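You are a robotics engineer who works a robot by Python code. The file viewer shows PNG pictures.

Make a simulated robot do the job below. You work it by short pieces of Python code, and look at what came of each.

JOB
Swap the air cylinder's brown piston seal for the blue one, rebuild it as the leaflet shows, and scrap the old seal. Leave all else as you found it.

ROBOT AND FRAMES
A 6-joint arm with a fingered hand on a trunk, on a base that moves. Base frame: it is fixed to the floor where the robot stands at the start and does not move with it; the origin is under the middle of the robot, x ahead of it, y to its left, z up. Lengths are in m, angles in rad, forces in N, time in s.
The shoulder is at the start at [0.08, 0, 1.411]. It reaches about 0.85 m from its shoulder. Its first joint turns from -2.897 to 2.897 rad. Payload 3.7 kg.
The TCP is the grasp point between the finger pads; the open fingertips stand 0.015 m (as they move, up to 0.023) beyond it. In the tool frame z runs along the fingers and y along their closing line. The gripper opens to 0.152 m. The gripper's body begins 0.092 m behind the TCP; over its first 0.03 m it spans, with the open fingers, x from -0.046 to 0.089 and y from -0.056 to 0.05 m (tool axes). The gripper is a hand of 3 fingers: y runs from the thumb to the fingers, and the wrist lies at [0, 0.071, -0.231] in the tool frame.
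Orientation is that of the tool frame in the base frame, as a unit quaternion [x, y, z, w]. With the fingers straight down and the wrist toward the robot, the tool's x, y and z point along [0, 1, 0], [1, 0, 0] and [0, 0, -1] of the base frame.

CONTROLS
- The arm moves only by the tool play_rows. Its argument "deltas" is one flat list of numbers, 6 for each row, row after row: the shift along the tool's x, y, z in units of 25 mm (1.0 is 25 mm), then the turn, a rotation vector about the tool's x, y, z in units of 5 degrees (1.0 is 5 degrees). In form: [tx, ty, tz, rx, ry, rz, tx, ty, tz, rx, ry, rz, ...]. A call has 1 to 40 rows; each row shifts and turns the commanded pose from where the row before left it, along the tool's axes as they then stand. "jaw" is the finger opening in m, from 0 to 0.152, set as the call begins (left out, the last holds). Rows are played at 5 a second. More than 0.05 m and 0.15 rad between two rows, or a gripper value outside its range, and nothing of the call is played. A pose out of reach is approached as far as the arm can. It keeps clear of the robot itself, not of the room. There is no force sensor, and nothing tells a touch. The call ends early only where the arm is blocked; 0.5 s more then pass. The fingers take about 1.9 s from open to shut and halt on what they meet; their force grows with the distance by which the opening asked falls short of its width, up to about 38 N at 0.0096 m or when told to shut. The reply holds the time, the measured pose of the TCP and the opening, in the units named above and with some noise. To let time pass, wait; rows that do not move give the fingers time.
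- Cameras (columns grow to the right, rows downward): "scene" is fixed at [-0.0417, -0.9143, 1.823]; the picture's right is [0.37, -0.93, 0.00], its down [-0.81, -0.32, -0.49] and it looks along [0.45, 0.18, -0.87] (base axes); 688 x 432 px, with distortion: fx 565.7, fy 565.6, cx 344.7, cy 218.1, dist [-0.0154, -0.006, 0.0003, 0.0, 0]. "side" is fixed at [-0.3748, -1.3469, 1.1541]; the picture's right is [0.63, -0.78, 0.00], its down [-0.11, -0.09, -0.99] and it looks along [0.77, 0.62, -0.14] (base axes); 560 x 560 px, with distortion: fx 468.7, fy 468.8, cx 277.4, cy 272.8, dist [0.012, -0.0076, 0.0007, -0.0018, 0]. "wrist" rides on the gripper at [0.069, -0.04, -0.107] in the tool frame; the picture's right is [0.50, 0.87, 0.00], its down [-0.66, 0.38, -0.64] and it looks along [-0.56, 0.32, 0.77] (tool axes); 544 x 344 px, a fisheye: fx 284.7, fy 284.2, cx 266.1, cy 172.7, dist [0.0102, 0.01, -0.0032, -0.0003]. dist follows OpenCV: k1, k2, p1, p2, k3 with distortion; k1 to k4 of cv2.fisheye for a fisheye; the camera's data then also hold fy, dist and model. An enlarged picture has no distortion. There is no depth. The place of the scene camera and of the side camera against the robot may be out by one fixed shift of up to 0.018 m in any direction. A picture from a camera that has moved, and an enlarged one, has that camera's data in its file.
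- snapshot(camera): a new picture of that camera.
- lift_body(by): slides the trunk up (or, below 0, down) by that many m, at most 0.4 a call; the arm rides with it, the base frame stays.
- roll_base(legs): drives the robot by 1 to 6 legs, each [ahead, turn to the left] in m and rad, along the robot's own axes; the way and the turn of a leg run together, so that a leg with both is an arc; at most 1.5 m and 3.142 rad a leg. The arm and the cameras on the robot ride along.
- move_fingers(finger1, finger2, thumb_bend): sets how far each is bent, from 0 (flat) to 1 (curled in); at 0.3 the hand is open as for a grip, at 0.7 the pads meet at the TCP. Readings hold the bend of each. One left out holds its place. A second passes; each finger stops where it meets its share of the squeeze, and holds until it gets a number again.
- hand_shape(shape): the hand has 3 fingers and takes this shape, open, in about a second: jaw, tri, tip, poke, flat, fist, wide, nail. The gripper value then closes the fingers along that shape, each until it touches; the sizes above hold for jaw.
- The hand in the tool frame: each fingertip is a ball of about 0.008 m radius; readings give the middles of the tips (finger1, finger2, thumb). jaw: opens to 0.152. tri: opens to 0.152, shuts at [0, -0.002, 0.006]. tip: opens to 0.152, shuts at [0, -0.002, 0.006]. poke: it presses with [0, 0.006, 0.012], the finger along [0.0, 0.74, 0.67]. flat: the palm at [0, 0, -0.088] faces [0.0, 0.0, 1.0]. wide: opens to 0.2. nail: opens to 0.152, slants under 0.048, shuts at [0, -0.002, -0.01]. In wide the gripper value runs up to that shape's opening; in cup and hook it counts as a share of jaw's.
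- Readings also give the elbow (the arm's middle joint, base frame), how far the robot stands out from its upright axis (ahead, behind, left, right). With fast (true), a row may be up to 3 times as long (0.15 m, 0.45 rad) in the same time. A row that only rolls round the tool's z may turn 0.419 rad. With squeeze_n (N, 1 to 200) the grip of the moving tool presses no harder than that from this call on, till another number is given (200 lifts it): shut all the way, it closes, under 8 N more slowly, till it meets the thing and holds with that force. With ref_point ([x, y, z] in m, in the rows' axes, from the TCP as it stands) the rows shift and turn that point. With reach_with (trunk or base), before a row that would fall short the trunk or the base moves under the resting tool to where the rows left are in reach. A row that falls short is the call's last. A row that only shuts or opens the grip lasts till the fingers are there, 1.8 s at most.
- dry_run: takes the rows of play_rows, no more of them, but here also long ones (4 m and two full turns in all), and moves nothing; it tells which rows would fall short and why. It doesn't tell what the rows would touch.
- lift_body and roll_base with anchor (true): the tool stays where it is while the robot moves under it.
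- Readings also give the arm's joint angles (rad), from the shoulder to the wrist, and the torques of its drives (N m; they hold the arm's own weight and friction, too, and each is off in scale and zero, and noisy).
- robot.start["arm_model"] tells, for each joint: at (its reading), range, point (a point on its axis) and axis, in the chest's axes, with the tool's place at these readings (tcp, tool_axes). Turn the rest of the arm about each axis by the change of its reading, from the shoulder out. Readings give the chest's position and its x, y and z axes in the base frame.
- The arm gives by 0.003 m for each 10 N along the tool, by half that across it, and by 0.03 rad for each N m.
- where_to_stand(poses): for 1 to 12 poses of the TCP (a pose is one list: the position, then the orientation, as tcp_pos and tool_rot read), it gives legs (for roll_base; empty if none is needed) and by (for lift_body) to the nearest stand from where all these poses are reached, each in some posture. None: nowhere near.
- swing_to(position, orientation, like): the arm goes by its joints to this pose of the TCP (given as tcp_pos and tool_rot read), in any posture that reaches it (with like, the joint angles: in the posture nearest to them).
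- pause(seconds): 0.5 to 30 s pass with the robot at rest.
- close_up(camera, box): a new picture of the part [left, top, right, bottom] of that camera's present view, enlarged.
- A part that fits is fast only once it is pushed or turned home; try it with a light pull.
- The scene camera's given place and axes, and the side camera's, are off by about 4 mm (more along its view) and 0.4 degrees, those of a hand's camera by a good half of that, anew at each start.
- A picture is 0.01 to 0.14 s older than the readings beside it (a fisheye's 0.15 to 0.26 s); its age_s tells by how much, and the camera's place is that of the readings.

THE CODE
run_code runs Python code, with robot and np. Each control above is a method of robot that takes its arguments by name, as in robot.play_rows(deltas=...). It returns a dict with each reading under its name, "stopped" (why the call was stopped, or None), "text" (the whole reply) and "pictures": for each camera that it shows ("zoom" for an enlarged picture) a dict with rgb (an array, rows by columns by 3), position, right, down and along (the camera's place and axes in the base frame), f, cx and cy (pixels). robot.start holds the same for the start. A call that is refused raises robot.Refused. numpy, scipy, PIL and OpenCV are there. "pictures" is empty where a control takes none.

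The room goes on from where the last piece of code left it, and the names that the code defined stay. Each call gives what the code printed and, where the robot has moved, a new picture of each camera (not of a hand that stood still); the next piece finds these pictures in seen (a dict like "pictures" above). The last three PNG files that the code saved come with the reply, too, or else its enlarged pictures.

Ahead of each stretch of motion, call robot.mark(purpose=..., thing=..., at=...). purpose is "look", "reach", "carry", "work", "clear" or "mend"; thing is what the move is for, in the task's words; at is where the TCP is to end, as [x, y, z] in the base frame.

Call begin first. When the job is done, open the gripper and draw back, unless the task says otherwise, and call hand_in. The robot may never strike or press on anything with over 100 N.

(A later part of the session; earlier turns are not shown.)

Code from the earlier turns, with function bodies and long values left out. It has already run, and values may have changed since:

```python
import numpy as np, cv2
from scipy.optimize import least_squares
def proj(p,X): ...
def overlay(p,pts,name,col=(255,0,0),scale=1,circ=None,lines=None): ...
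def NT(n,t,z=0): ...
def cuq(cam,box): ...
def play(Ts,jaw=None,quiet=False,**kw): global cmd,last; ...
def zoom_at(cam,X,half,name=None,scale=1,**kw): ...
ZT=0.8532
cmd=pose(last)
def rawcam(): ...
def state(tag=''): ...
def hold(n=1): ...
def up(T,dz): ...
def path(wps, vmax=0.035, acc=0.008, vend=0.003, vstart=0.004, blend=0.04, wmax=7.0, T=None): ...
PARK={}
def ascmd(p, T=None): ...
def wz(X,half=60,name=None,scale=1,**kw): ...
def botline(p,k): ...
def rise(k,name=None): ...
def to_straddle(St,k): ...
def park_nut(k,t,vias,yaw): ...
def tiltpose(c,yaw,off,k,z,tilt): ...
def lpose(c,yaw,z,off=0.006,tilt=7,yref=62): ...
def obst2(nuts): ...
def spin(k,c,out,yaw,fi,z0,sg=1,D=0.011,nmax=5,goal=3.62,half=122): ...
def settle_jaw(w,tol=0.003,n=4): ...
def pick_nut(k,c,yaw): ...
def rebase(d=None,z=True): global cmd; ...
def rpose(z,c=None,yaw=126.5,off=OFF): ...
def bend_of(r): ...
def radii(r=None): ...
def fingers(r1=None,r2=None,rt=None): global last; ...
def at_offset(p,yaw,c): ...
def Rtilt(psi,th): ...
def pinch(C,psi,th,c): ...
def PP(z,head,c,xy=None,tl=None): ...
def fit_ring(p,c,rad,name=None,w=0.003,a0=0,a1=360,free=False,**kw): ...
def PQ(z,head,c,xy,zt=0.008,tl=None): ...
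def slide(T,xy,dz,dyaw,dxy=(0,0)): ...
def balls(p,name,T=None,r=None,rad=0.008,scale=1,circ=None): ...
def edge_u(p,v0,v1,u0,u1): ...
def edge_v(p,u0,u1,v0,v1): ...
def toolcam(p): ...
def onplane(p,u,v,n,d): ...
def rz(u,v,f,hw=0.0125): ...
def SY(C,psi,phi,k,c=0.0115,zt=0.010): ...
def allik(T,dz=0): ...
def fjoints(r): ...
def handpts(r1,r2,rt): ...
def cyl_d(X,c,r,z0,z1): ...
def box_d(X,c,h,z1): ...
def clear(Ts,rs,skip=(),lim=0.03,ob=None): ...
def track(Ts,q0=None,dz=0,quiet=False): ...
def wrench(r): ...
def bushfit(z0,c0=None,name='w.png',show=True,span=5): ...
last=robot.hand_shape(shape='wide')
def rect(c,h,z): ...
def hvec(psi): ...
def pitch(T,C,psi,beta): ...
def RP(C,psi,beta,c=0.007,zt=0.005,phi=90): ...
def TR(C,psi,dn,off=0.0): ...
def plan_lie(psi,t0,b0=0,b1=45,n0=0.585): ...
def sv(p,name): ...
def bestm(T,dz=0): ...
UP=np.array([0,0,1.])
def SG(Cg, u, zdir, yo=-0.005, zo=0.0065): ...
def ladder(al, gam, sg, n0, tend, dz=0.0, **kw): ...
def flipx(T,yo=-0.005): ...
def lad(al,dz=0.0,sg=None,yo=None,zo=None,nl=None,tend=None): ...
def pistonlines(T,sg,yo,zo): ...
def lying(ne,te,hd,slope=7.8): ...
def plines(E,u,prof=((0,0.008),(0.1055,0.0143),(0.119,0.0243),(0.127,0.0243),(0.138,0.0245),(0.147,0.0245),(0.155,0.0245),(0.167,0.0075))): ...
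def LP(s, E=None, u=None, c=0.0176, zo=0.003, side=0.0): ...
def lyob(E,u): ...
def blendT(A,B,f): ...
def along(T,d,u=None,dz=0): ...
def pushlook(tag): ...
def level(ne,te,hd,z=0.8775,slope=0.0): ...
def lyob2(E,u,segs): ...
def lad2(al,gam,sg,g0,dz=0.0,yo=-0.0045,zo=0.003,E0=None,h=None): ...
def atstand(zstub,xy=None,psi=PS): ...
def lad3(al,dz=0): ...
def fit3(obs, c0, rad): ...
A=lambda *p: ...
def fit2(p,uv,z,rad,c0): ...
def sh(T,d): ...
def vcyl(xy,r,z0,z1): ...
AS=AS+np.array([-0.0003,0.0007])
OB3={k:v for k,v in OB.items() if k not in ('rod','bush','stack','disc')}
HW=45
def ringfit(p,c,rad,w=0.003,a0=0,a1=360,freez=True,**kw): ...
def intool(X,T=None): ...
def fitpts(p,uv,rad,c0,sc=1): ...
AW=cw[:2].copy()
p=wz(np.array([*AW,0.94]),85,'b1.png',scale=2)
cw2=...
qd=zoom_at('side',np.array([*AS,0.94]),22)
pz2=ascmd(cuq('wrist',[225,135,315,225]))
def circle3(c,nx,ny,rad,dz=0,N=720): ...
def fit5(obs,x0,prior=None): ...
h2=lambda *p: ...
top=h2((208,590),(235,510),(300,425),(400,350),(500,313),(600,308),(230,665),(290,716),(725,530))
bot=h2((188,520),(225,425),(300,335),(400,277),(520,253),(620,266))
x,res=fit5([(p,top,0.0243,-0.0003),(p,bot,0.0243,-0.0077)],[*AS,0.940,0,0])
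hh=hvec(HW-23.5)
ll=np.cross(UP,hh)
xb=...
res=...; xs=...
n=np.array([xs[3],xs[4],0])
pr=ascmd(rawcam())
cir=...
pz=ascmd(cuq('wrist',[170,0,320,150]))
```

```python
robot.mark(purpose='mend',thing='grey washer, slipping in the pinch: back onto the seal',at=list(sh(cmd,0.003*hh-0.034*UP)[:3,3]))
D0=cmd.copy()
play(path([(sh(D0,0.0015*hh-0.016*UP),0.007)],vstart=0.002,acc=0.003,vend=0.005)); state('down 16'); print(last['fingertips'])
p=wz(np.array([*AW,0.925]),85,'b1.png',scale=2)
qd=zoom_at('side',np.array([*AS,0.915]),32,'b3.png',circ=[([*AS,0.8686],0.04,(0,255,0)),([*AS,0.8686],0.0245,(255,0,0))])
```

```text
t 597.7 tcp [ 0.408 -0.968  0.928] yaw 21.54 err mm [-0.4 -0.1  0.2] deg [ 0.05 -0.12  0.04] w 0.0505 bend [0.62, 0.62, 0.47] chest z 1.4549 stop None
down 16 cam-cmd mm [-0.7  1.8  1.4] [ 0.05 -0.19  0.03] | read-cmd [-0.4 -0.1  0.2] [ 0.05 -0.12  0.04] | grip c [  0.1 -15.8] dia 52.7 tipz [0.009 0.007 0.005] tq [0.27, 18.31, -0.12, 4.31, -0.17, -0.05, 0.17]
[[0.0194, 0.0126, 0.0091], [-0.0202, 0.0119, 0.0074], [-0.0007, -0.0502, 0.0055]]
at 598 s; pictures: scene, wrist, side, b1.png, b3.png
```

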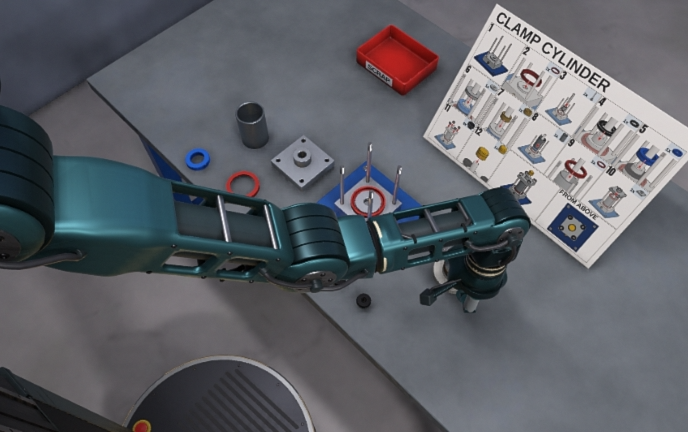

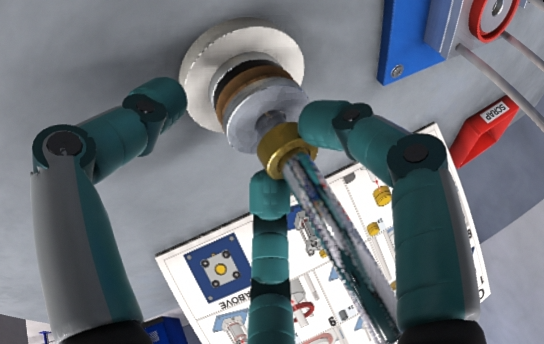

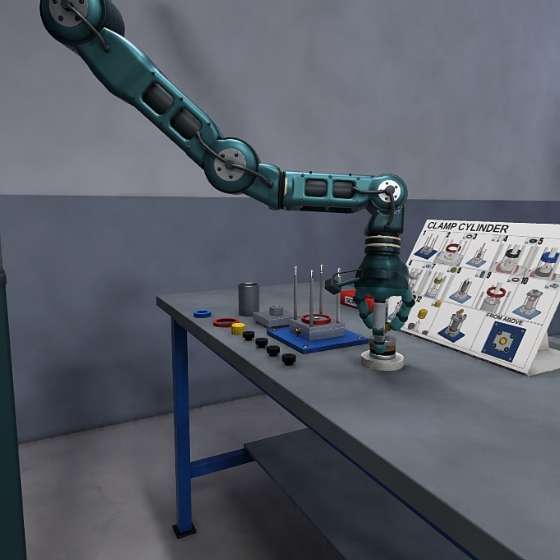

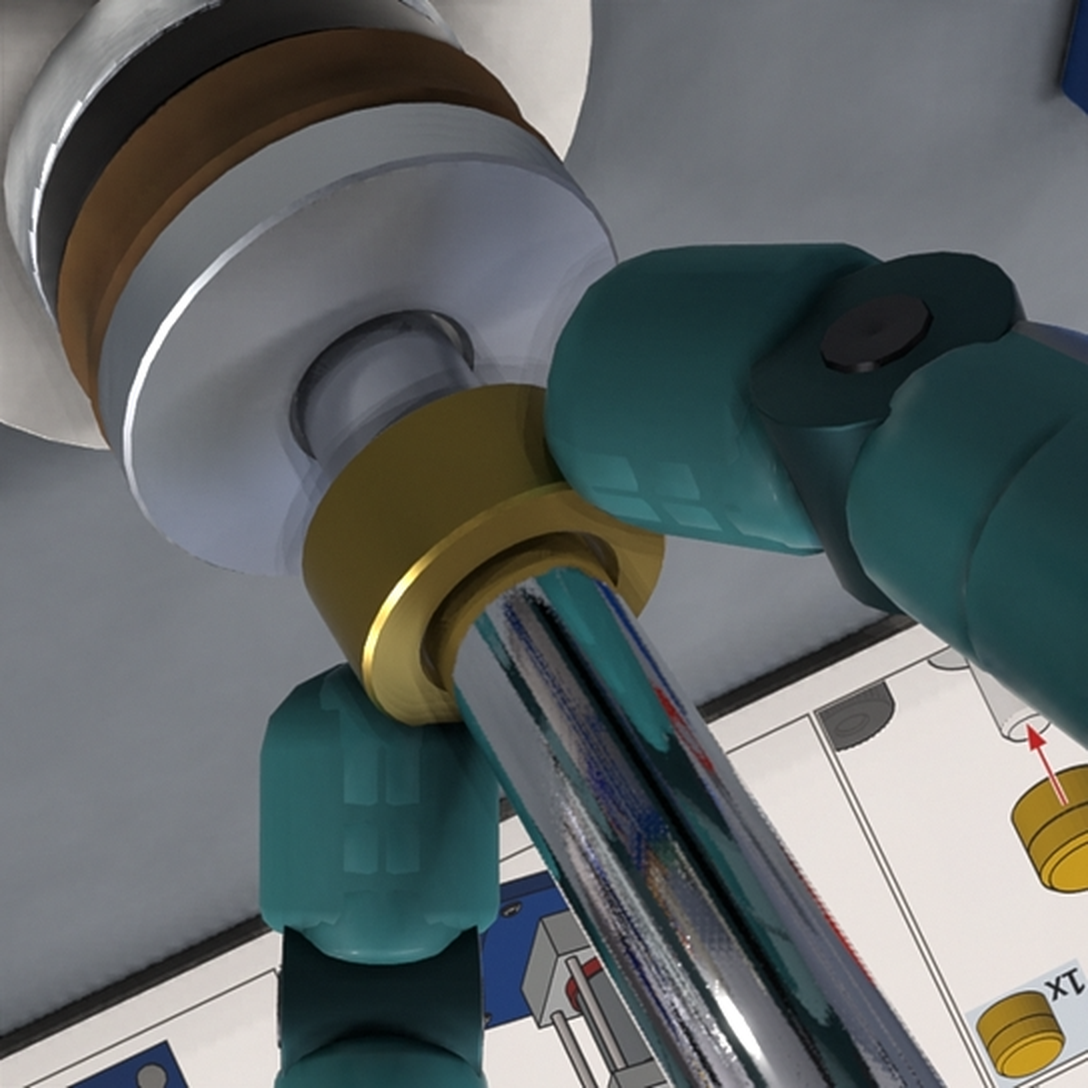

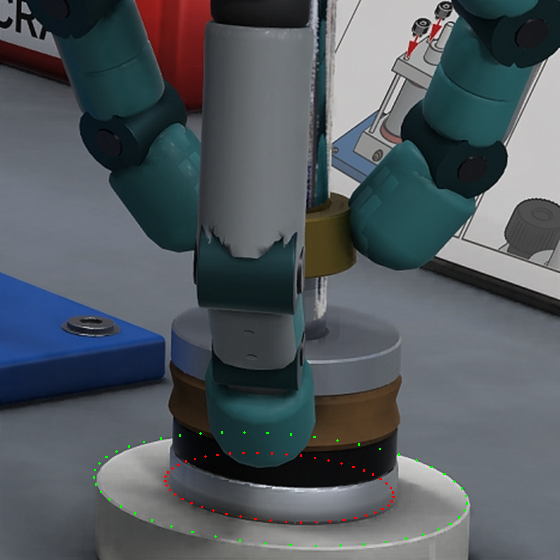

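```python
def tilts(x,head=HW):
    h_=hvec(head-23.5); l_=np.cross(UP,h_); n=np.array([x[3],x[4],0]); return 'tilt toward heading %.1f, left %.1f'%(np.degrees(n@h_),np.degrees(n@l_))
xb,res=fit5([(p,h2((362,660),(385,600),(440,540),(510,495),(560,483),(664,545),(650,600),(375,700),(420,724)),0.0143,-0.0004),(p,h2((302,555),(330,480),(390,422),(460,390),(530,385)),0.0143,-0.013)],[*AS,0.935,0,0])
print('bush',np.round(xb[:3],4),tilts(xb),res,intool(xb[:3]))
xw,res=fit5([(p,h2((122,430),(150,340),(230,245),(330,182),(440,154),(540,168),(605,230),(145,510),(230,568)),0.0243,-0.0003),(p,h2((100,380),(135,290),(220,190),(320,127),(420,102),(500,115)),0.0243,-0.0077)],[*AS,0.905,0,0])
print('washer',np.round(xw[:3],4),tilts(xw),res)
f=np.array(last['fingertips']); W=(cmd@np.c_[f,np.ones(3)].T).T[:,:3]
for w in W[:2]: d=w-xb[:3]; print('tip rel. bush top: ahead %.1f left %.1f up %.1f'%(1000*d@hh,1000*d@ll,1000*d[2]))
zoom_at('side',np.array([*AS,0.928]),18,'b3.png')
```

```text
bush [ 0.422 -0.964  0.93 ] tilt toward heading -1.0, left 2.9 [-0.   0.7  0.6 -0.9  0.5  0.6 -1.2  0.6  0.5 -0.4 -0.8 -0.8  0.1  0.7] [-0.9 13.4  4.3]
washer [ 0.419 -0.963  0.904] tilt toward heading -1.6, left 0.3 [-2.8 -2.1 -1.1 -1.1 -0.9 -0.9  1.5 -0.8  0.9 -1.4  4.3  4.9  2.  -1.3 -2.1]
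tip rel. bush top: ahead 1.5 left 20.3 up -4.7
tip rel. bush top: ahead 0.1 left -19.3 up -3.5
at 598 s; pictures: b3.png
```

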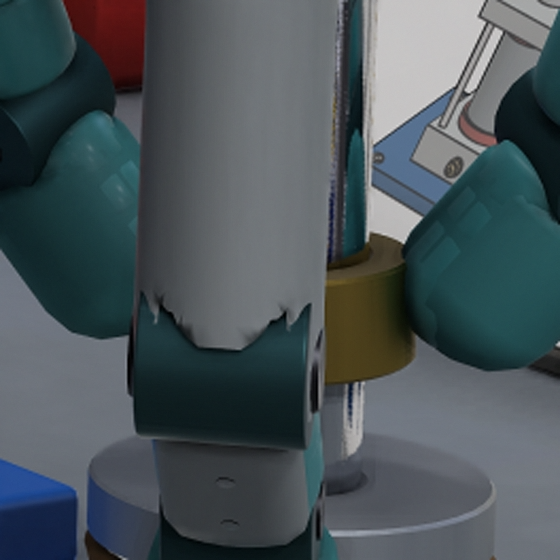

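```python
B0=cmd.copy(); AB=np.array([0.4232,-0.9622])
PK_B=NT(0.585,-0.70)[:2]
robot.mark(purpose='carry',thing='brass bush, off the rod to the table',at=list(PQ(0.8626,22,0.0122,PK_B,zt=0.0085)[:3,3]))
Ts=path([(slide(B0,AB,0.035,0),0.008),(slide(B0,AB,0.08,11),0.010),(slide(B0,AB,0.121,24),0.010)],vstart=0.002,acc=0.003,vend=0.004,blend=0.02); print(len(Ts)); track(Ts)
play(Ts[:6]); print(last['fingertips']); state('bush rising')
p=wz((cmd@np.array([0,0.0134,0.006,1]))[:3],70,'b1.png',scale=2)
zoom_at('side',np.array([*AS,0.935]),42,'b3.png',circ=[([*AS,0.8686],0.04,(0,255,0)),([*AS,0.8686],0.0245,(255,0,0))])
```

```text
18
rows 18 min margin 0.18 @17 max jump 0.04 min |q6| 1.59 end q [ 0.598  0.799  0.     1.075 -0.232 -1.83  -1.793]
t 599.3 tcp [ 0.41  -0.967  0.969] yaw 23.35 err mm [ 1.3  1.  -0.2] deg [ 0.08 -0.29  0.06] w 0.0506 bend [0.62, 0.62, 0.47] chest z 1.4549 stop None
[[0.0194, 0.0126, 0.0091], [-0.0202, 0.0119, 0.0074], [-0.0007, -0.0502, 0.0055]]
bush rising cam-cmd mm [ 0.3  2.1 -0.1] [ 0.07 -0.22  0.04] | read-cmd [ 1.3  1.  -0.2] [ 0.08 -0.29  0.06] | grip c [  0.1 -15.8] dia 52.7 tipz [0.009 0.007 0.005] tq [0.94, 18.39, -0.54, 4.7, -0.14, -0.18, 0.12]
at 599 s; pictures: scene, wrist, side, b1.png, b3.png
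```

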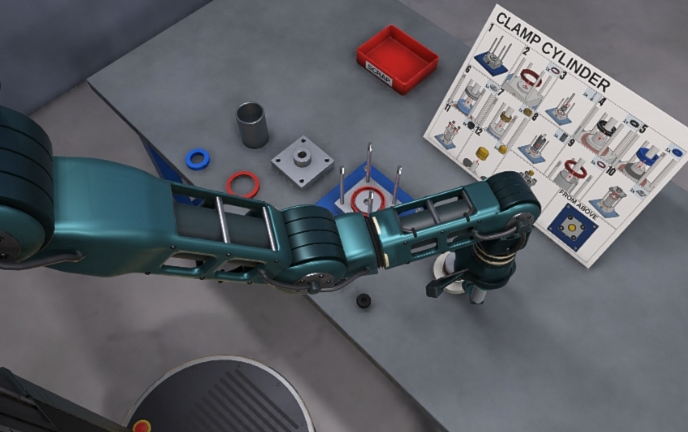

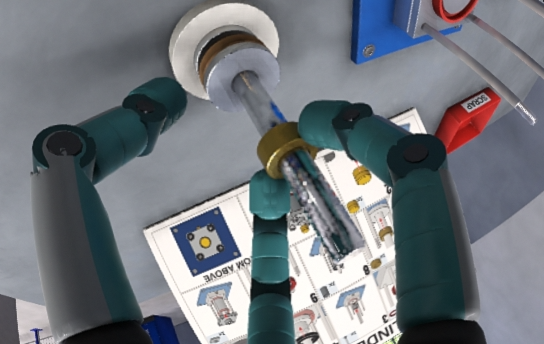

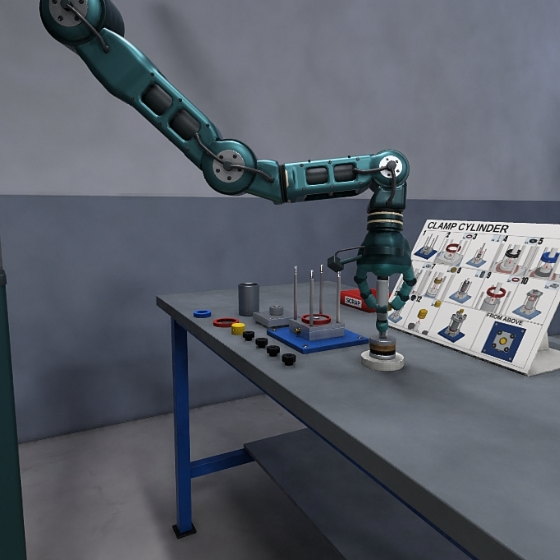

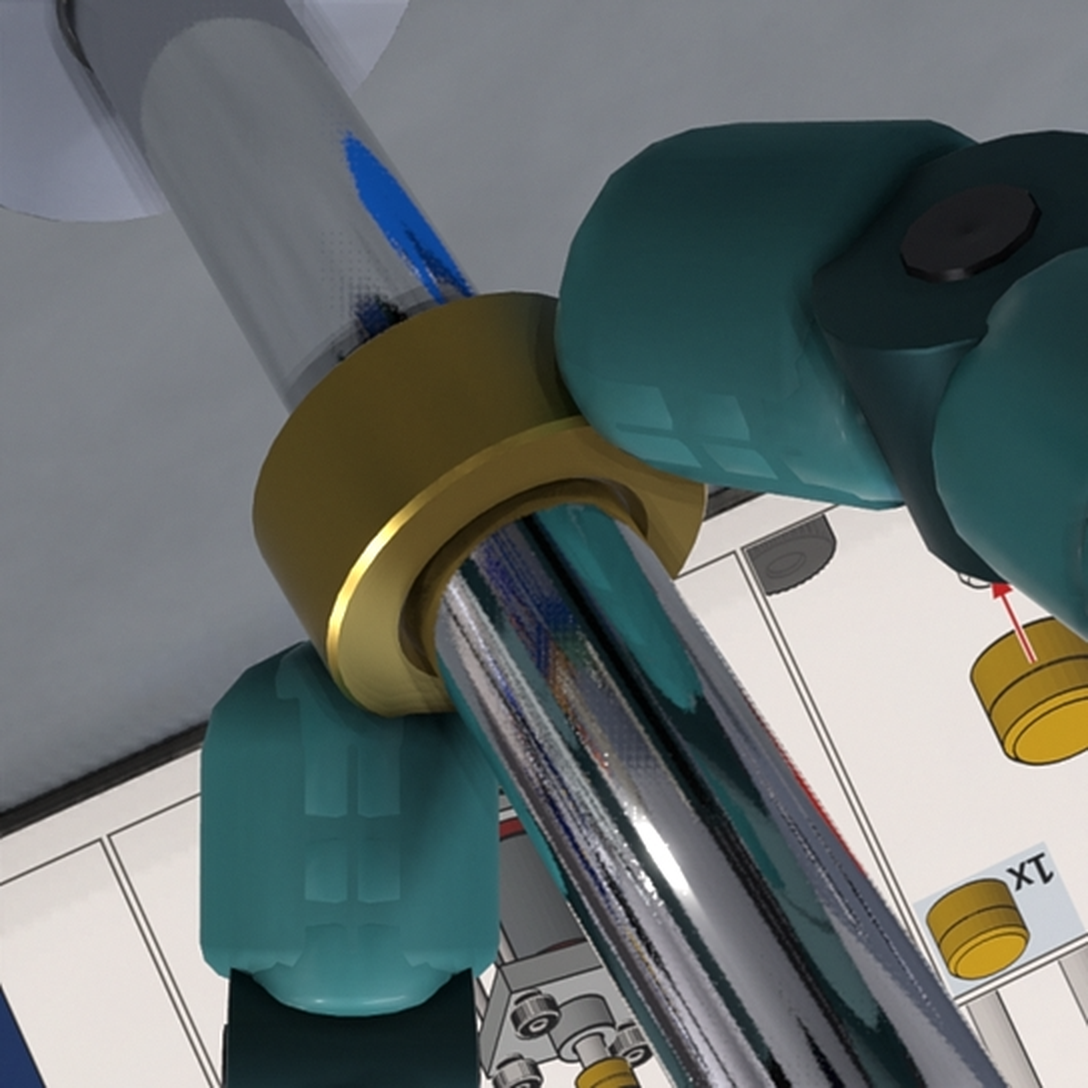

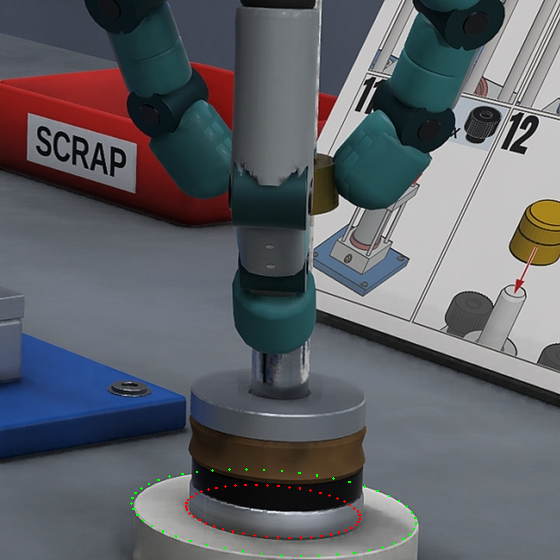

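```python
PK_B=NT(0.585,-0.705)[:2]
PB=lambda z,h,xy: PQ(z,h,0.0122,xy,zt=0.0083)
top=slide(B0,AB,0.121,24)
Ts=path([(slide(B0,AB,0.08,11),0.011),(top,0.011),PB(1.035,66,NT(0.715,-0.728)[:2]),PB(0.935,42,NT(0.61,-0.712)[:2]),PB(0.885,24,PK_B),(PB(0.8665,22,PK_B),0.008)],vmax=0.032,wmax=6,vstart=0.005,acc=0.005,vend=0.003,blend=[0.02,0.008,0.04,0.03,0.012]); print(len(Ts)); m=track(Ts)
OB3['bush']=vcyl(AS,0.0143,0.89,0.9); OB3['washer']=vcyl(AS,0.0243,0.8965,0.9046); OB3['seal']=vcyl(AS,0.0255,0.8853,0.8965)
clear(Ts,(0.023,0.023,0.05),lim=0.03,ob=OB3)
for T in Ts[6:14]:
    b=(T@np.array([0,0.0122,0.0083,1]))[:3]; print('%.1f/%.4f'%(1000*np.linalg.norm(b[:2]-AS),b[2]-0.0094),end=' ')
assert m>0.04
play(Ts); print(last['fingertips']); state('bush over table')
p=wz((cmd@np.array([0,0.0134,0.006,1]))[:3],70,'b1.png',scale=2)
qd=zoom_at('side',np.array([*PK_B,0.865]),24,'b3.png',circ=[([*PK_B,ZT],0.0143,(0,255,0))])
```

```text
27
rows 27 min margin 0.06 @15 max jump 0.09 min |q6| 1.74 end q [ 0.824  0.087  0.     1.572 -0.209 -1.751 -1.163]
rod 2.6@0(f1.2)  table 4.5@26(f1.2)
3.0/1.0101 3.0/1.0164 3.0/1.0228 3.1/1.0292 3.3/1.0351 9.3/1.0361 24.9/1.0328 44.7/1.0274 t 605.1 tcp [ 0.242 -0.878  0.866] yaw -1.33 err mm [ 1.6  1.8 -2. ] deg [-0.02 -0.48  0.16] w 0.0506 bend [0.62, 0.62, 0.47] chest z 1.4549 stop None
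[[0.0194, 0.0126, 0.0091], [-0.0202, 0.0119, 0.0074], [-0.0007, -0.0502, 0.0055]]
bush over table cam-cmd mm [-0.2  0.3 -3.2] [-0.01 -0.35  0.19] | read-cmd [ 1.6  1.8 -2. ] [-0.02 -0.48  0.16] | grip c [  0.1 -15.8] dia 52.7 tipz [0.009 0.007 0.005] tq [1.33, 8.09, 0.05, 4.8, -0.23, -0.04, 0.05]
at 605 s; pictures: scene, wrist, side, b1.png, b3.png
```

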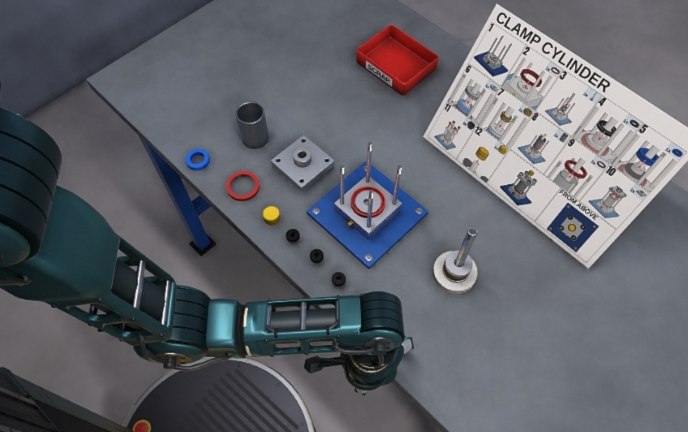

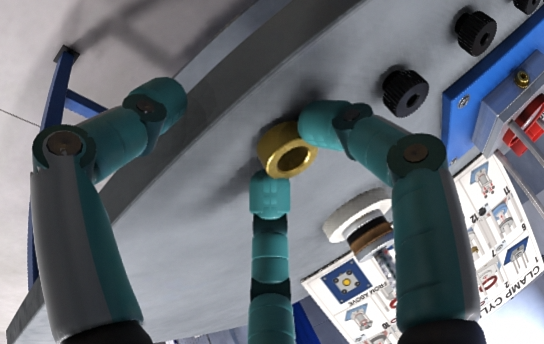

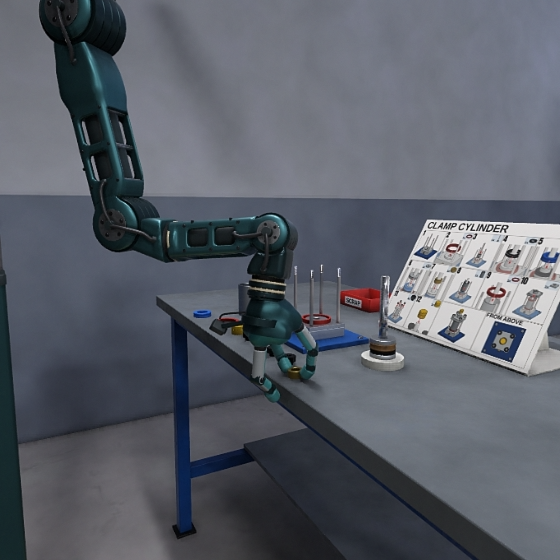

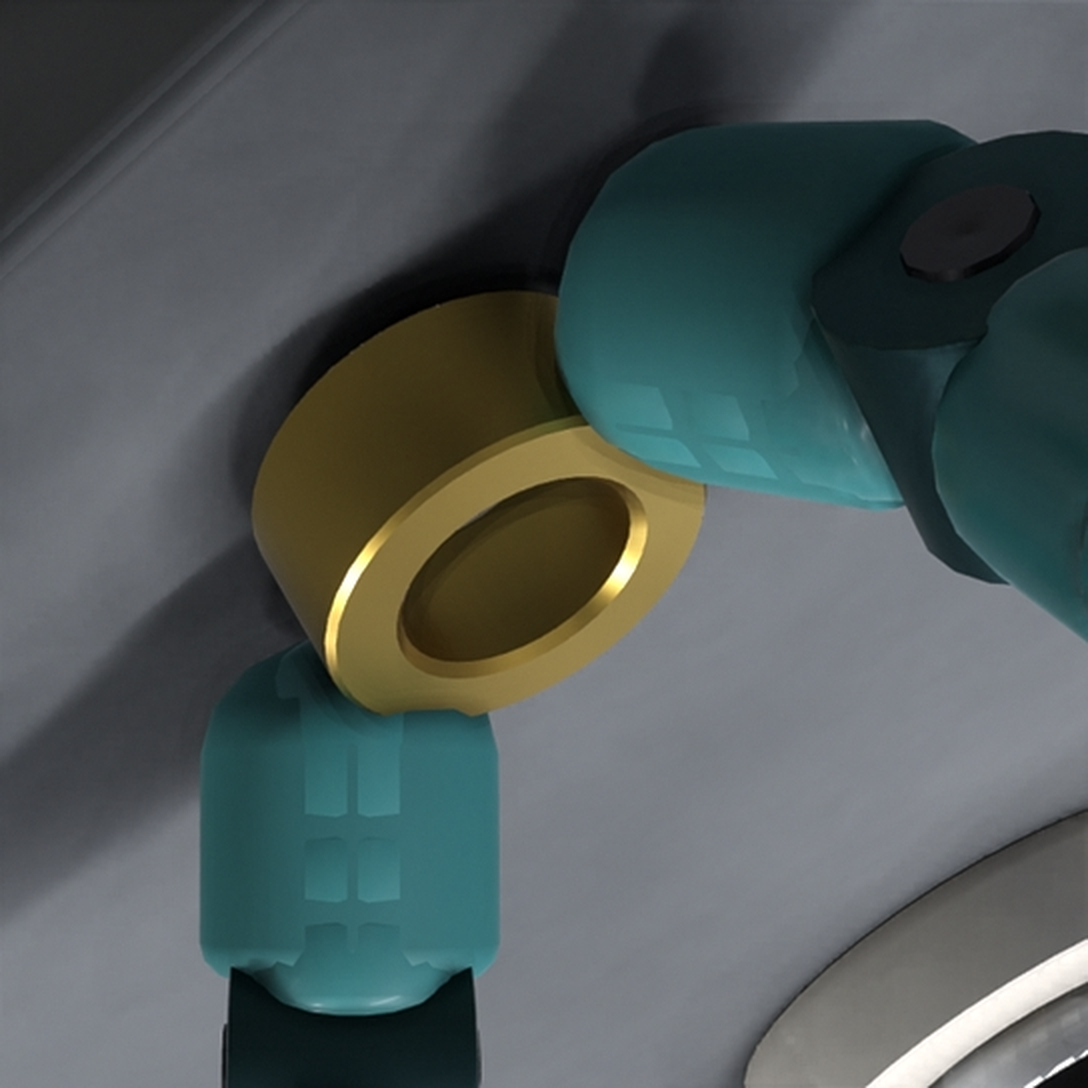

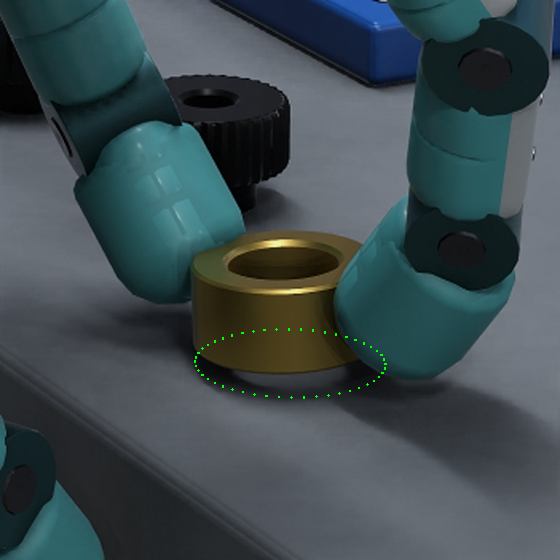

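```python
play(path([(up(cmd,-0.0042),0.003)],vstart=0.002,vend=0.002)); state('bush down')
qd=zoom_at('side',np.array([*PK_B,0.865]),24,'b3.png',circ=[([*PK_B,ZT],0.0143,(0,255,0))])
HW=40
Ps=PQ(0.8905,HW,0.0172,AS,zt=0.0085)
Pa=PQ(0.918,HW,0.0172,AS-0.006*hvec(HW-23.5)[:2],zt=0.0085)
Pm=PQ(0.935,32,0.0172,NT(0.68,-0.735)[:2],zt=0.0085)
TsR=path([sh(cmd,0.020*UP),sh(blendT(cmd,Pm,0.25),0.040*UP),Pm,Pa],vmax=0.032,wmax=6,acc=0.006,blend=[0.01,0.03,0.03],vend=0.006)
OB3['pbush']=vcyl(PK_B,0.0143,ZT,ZT+0.0134)
track(TsR); clear(TsR[1:],(0.042,0.042,0.046),lim=0.03,ob=OB3)
print('at seal',end=' '); clear([Ps],(0.042,0.042,0.042),lim=0.03,ob=OB3)
```

```text
t 605.8 tcp [ 0.241 -0.878  0.862] yaw -1.33 err mm [ 0.4  1.6 -2.1] deg [-0.02 -0.48  0.16] w 0.0506 bend [0.62, 0.62, 0.47] chest z 1.4549 stop None
bush down cam-cmd mm [ 0.3  2.2 -1.7] [ 0.04 -0.37  0.21] | read-cmd [ 0.4  1.6 -2.1] [-0.02 -0.48  0.16] | grip c [  0.1 -15.8] dia 52.7 tipz [0.009 0.007 0.005] tq [1.38, 9.54, 0.23, 4.24, -0.1, -0.02, 0.15]
rows 12 min margin 0.10 @4 max jump 0.13 min |q6| 1.58 end q [ 0.607  0.662  0.     0.844 -0.214 -1.582 -1.226]
table 5.5@0(ft.2)  washer 13.2@10(f2.2)  rod 16.3@10(palm)  seal 19.8@10(f2.2)  pbush 21.3@0(f1.2)  bush 23.0@9(f2.2)  disc 24.8@10(ft.2)  nutR 26.4@0(f1.2)
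at seal seal 2.9@0(f2.2)  washer 4.3@0(f2.2)  table 4.7@0(ft.2)  disc 5.9@0(ft.2)  low 7.0@0(f2.2)  rod 10.1@0(palm)  bush 14.1@0(f2.2)
at 606 s; pictures: scene, wrist, side, b3.png
```

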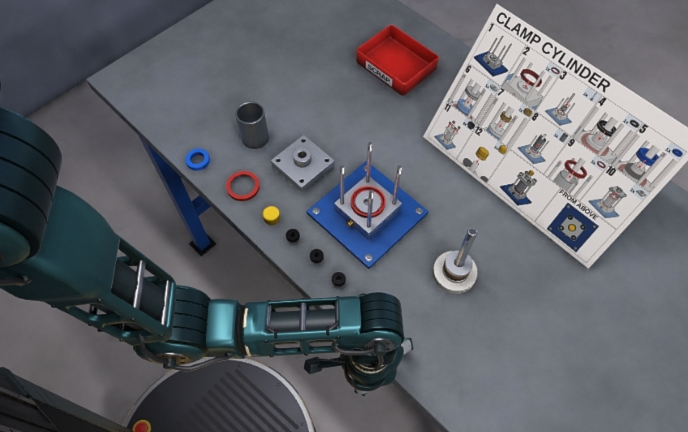

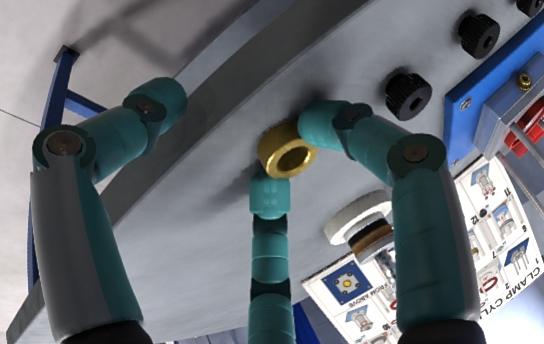

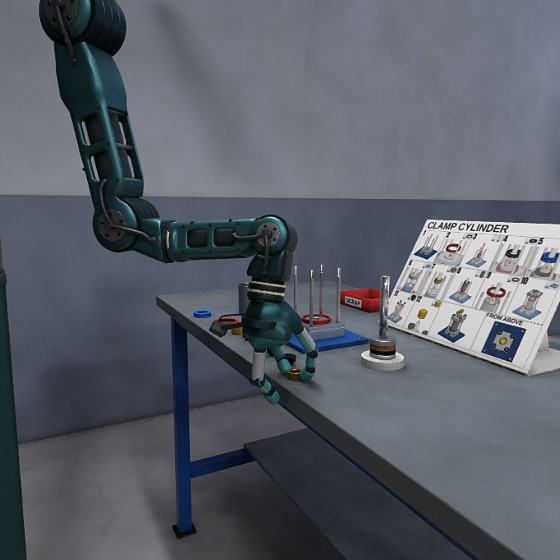

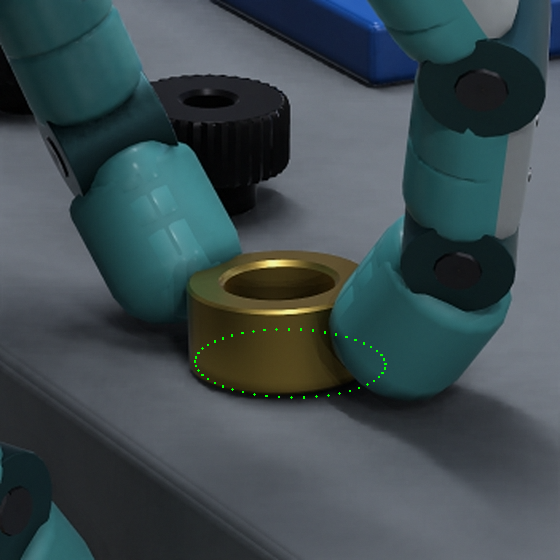

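```python
clear(TsR,(0.05,0.05,0.05),lim=0.025,ob=OB3)
robot.mark(purpose='reach',thing='brown seal with the washer on it',at=list(Ps[:3,3]))
play(hold(2)+TsR,jaw=0.084); state('above seal')
cir=[([*AS,0.9046],0.0243,(255,0,0)),([*AS,0.8686],0.04,(0,255,0))]
p=wz(np.array([*AS,0.895]),75,'b1.png',circ=cir,scale=2)
qd=zoom_at('side',np.array([*AS,0.895]),32); balls(qd,'b3.png',circ=cir)
qs=zoom_at('scene',np.array([*PK_B,0.86]),25,'b2.png',circ=[([*PK_B,ZT+0.0134],0.0143)])
```

```text
table 8.6@1(ft.2)  rod 16.3@11(palm)  nutR 17.8@0(f1.2)  washer 18.3@10(f2.2)  pbush 23.8@0(f2.2)  seal 24.4@10(f2.2)
t 608.9 tcp [ 0.401 -0.966  0.915] yaw 16.54 err mm [ 1.2  0.9 -2.4] deg [ 0.14 -0.18  0.09] w 0.0842 bend [0.48, 0.48, 0.48] chest z 1.4549 stop None
above seal cam-cmd mm [ 1.4  2.4 -4.4] [0.2  0.01 0.09] | read-cmd [ 1.2  0.9 -2.4] [ 0.14 -0.18  0.09] | grip c [-0.1  0.2] dia 84.8 tipz [0.006 0.005 0.005] tq [0.71, 16.91, -0.24, 4.42, -0.19, -0.18, 0.23]
at 609 s; pictures: scene, wrist, side, b1.png, b3.png, b2.png
```

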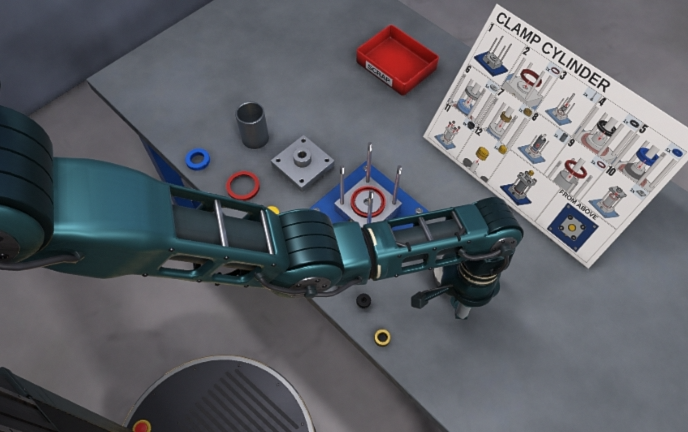

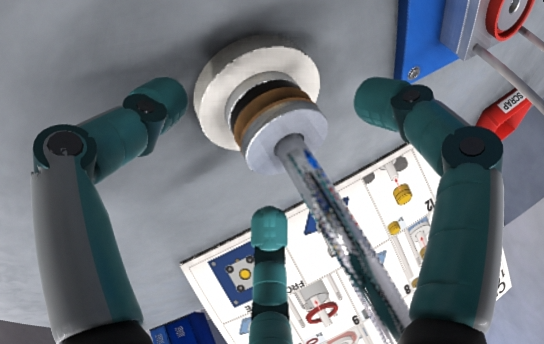

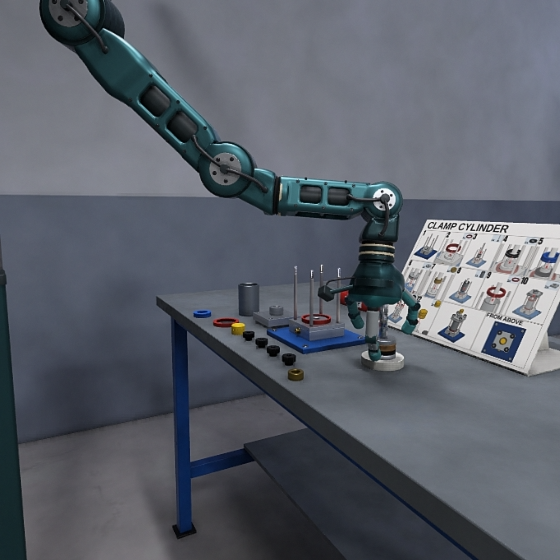

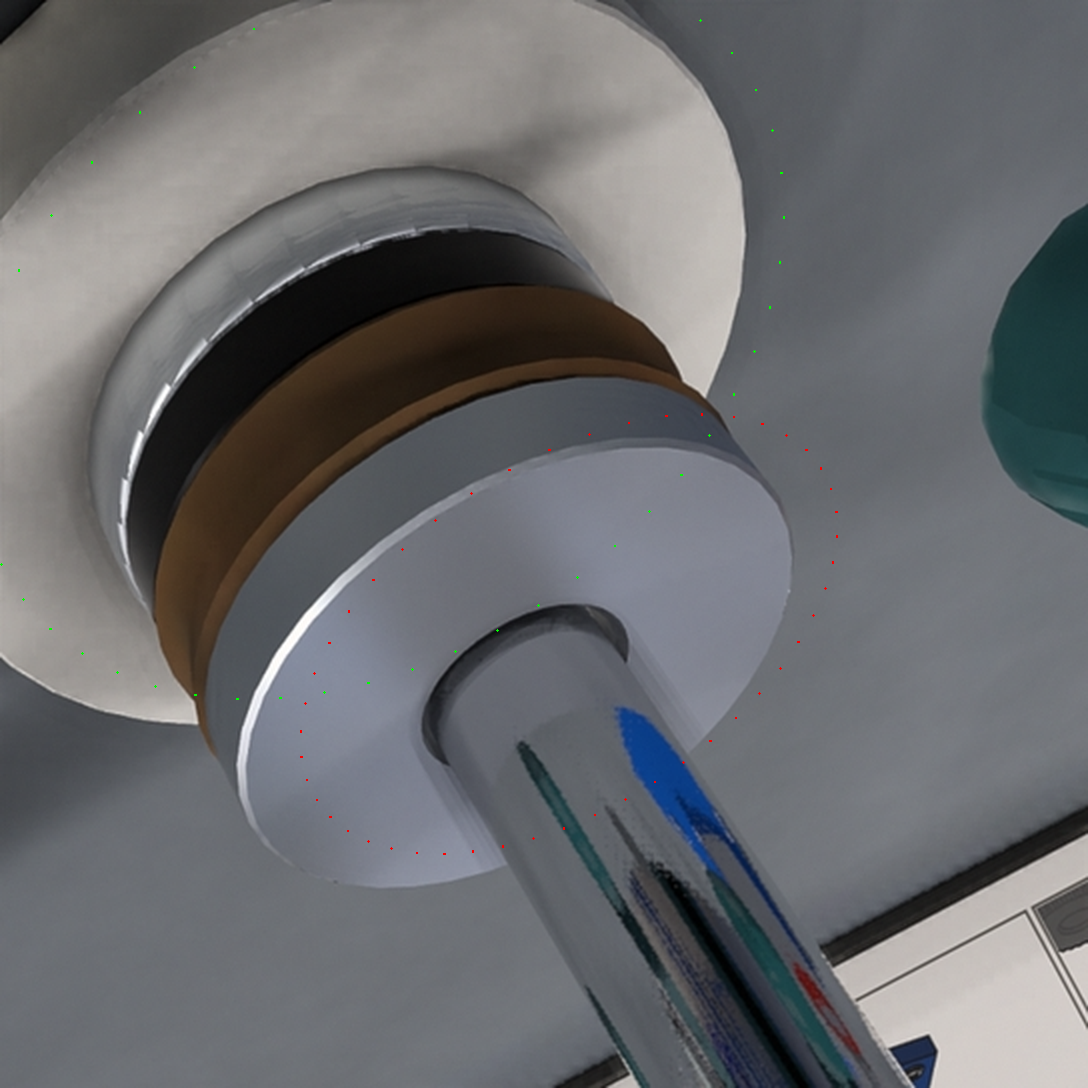

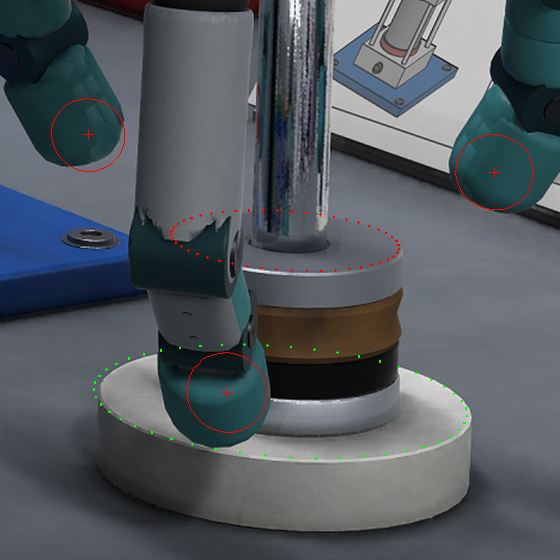

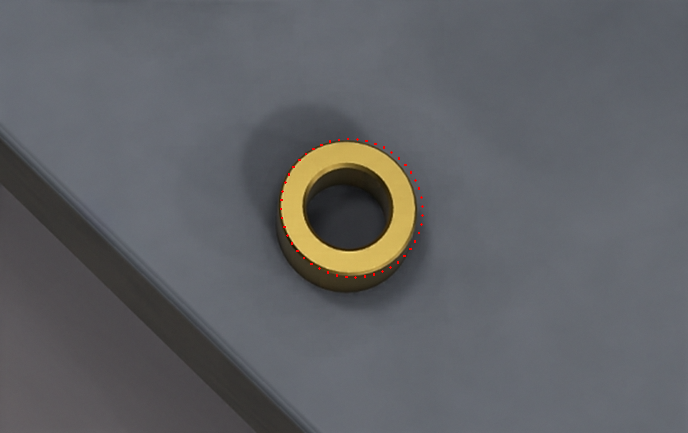

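```python
cw,res=fitpts(p,[(237,780),(262,685),(330,590),(440,503),(560,451),(660,438),(745,460),(790,540),(775,640),(700,742),(480,874),(380,887),(280,862)],0.0243,[*AS,0.905],2)
print(cw,np.round((cw[:2]-AS)*1000,1),res)
c,r_,e,n_=fit_ring(qs,[*PK_B,ZT+0.0134],0.0138,free=True); print('bush',c,r_,e); PARK['bushc']=c[:2].copy()
AS=AS+np.array([-0.0003,-0.0013])
Ps=PQ(0.8905+0.002,HW,0.0172,cw[:2]*0.7+0.3*AS,zt=0.0085)
play(path([(Ps,0.009)],vstart=0.004,acc=0.004,vend=0.002),jaw=0.069); state('at seal'); print(last['fingertips'])
cir=[([*cw[:2],0.9046+0.002],0.0243,(255,0,0))]
p=wz(np.array([*cw[:2],0.897]),80,'b1.png',circ=cir,scale=2)
qd=zoom_at('side',np.array([*AS,0.89]),30); balls(qd,'b3.png',circ=[([*AS,0.9046],0.0243,(255,0,0)),([*AS,0.8686],0.04,(0,255,0))])
```

```text
[ 0.418 -0.963  0.908] [-6.  -3.3] [ 0.07 -0.23 -0.17 -0.02  0.1   0.16  0.24 -0.33  0.04 -0.07  0.09 -0.12  0.25]
bush [ 0.255 -0.879  0.867] 0.013513009003397941 3.7897012625061864e-05
t 610.3 tcp [ 0.401 -0.967  0.891] yaw 16.54 err mm [-0.1  1.6 -1.3] deg [ 0.14 -0.18  0.09] w 0.0682 bend [0.52, 0.52, 0.52] chest z 1.4549 stop None
at seal cam-cmd mm [-1.9  2.6 -2.9] [ 0.23 -0.14 -0.02] | read-cmd [-0.1  1.6 -1.3] [ 0.14 -0.18  0.09] | grip c [-0.7 -0.4] dia 68.6 tipz [0.005 0.005 0.006] tq [0.98, 18.02, -0.34, 4.17, -0.2, 0.04, 0.17]
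[[0.0357, 0.0212, 0.005], [-0.0368, 0.0216, 0.0054], [0.0004, -0.0427, 0.0064]]
at 610 s; pictures: scene, wrist, side, b1.png, b3.png
```

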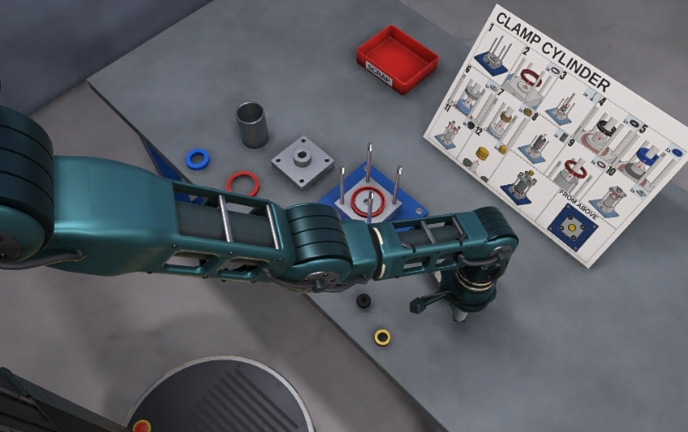

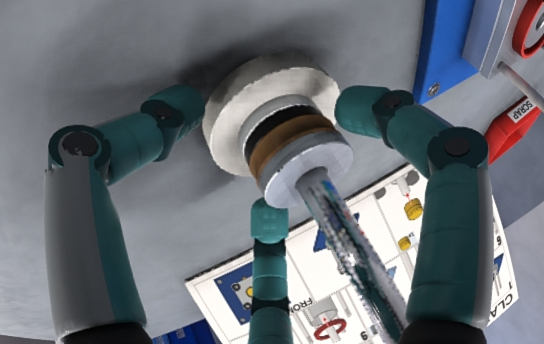

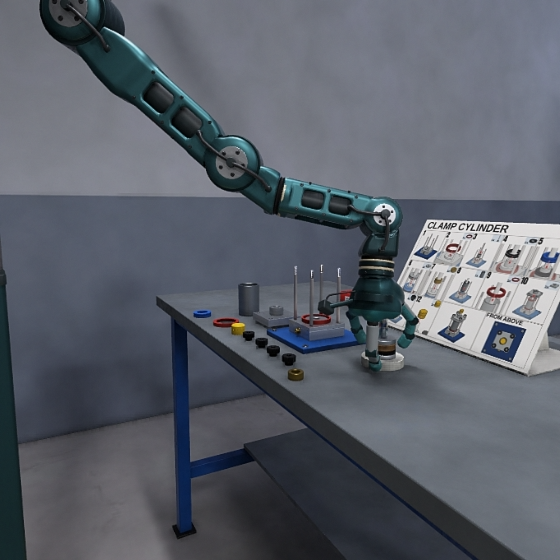

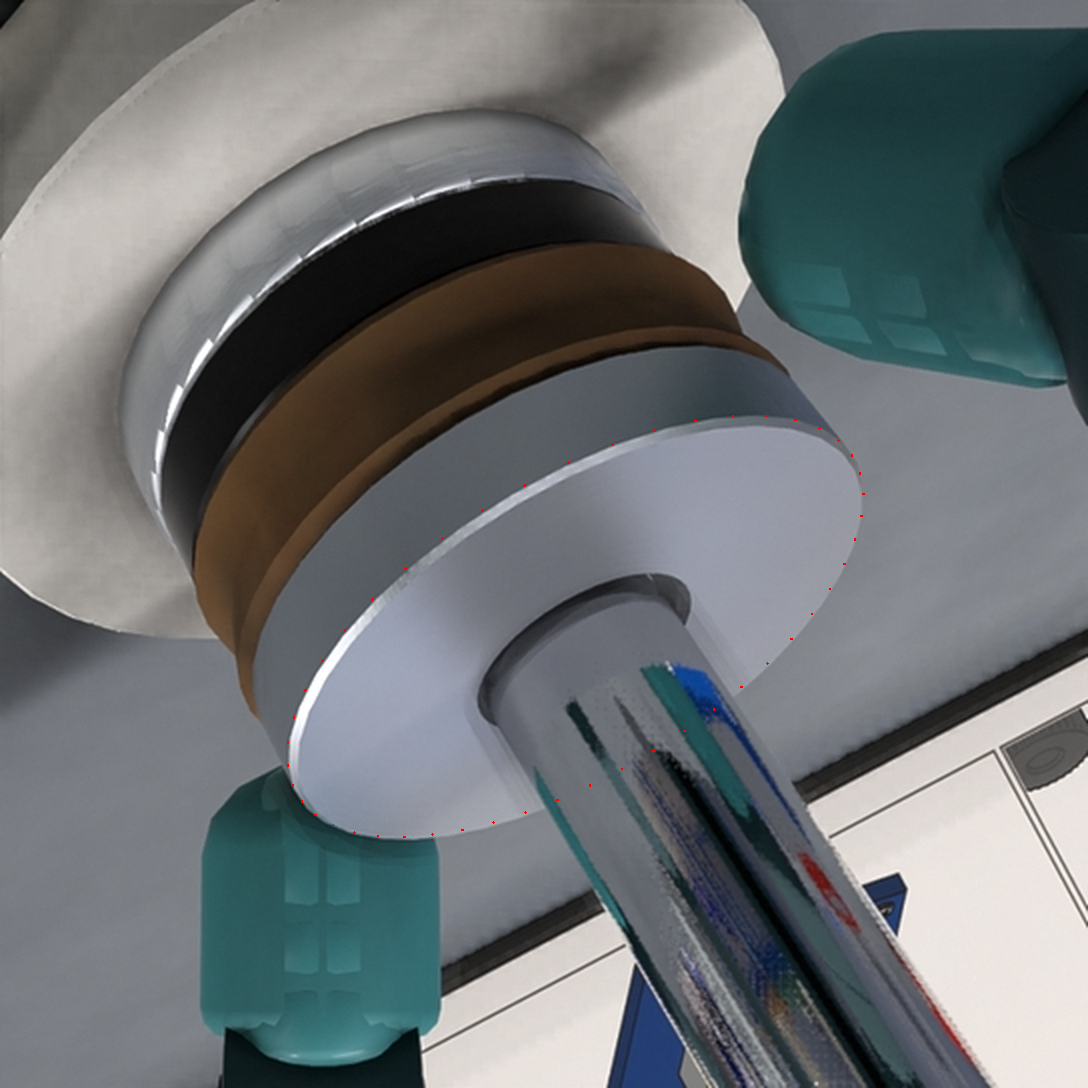

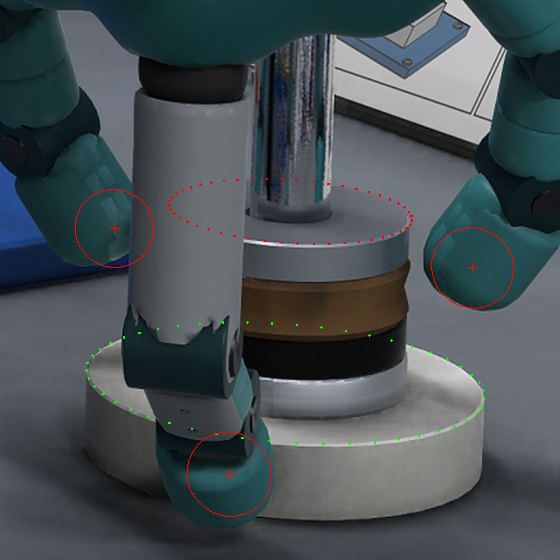

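```python
hh=hvec(HW-23.5); ll=np.cross(UP,hh)
play(path([(sh(cmd,-0.0012*hh-0.0036*UP),0.003)],vstart=0.002,vend=0.002),quiet=True); state('lower')
fingers(r1=0.0325,r2=0.0325); play(hold(1),quiet=True); print(last['fingertips']); state('seal pinched')
p=wz(np.array([*cw[:2],0.897]),80,'b1.png',circ=cir,scale=2)
qd=zoom_at('side',np.array([*AS,0.89]),26); balls(qd,'b3.png',circ=[([*AS,0.9046],0.0243,(255,0,0)),([*AS,0.8686],0.04,(0,255,0))])
```

```text
lower cam-cmd mm [-0.8  0.9 -1.1] [ 0.23 -0.1   0.06] | read-cmd [ 0.6  0.8 -0.1] [ 0.14 -0.18  0.09] | grip c [0.2 0.1] dia 69.6 tipz [0.005 0.005 0.006] tq [1.13, 18.46, -0.32, 4.58, -0.19, -0.03, 0.16]
t 612.2 bend [0.56, 0.56, 0.52] radii [0.034 0.034 0.043] z [0.006 0.006 0.006] None
[[0.03, 0.0164, 0.0062], [-0.0313, 0.0181, 0.0067], [0.0004, -0.0427, 0.0064]]
seal pinched cam-cmd mm [-0.9  0.9 -0.9] [ 0.22 -0.1   0.02] | read-cmd [0.5 0.8 0.1] [ 0.14 -0.18  0.09] | grip c [-1.3 -4.9] dia 59.7 tipz [0.006 0.007 0.006] tq [0.73, 16.95, -0.38, 4.15, -0.18, -0.15, 0.13]
at 613 s; pictures: scene, wrist, side, b1.png, b3.png
```

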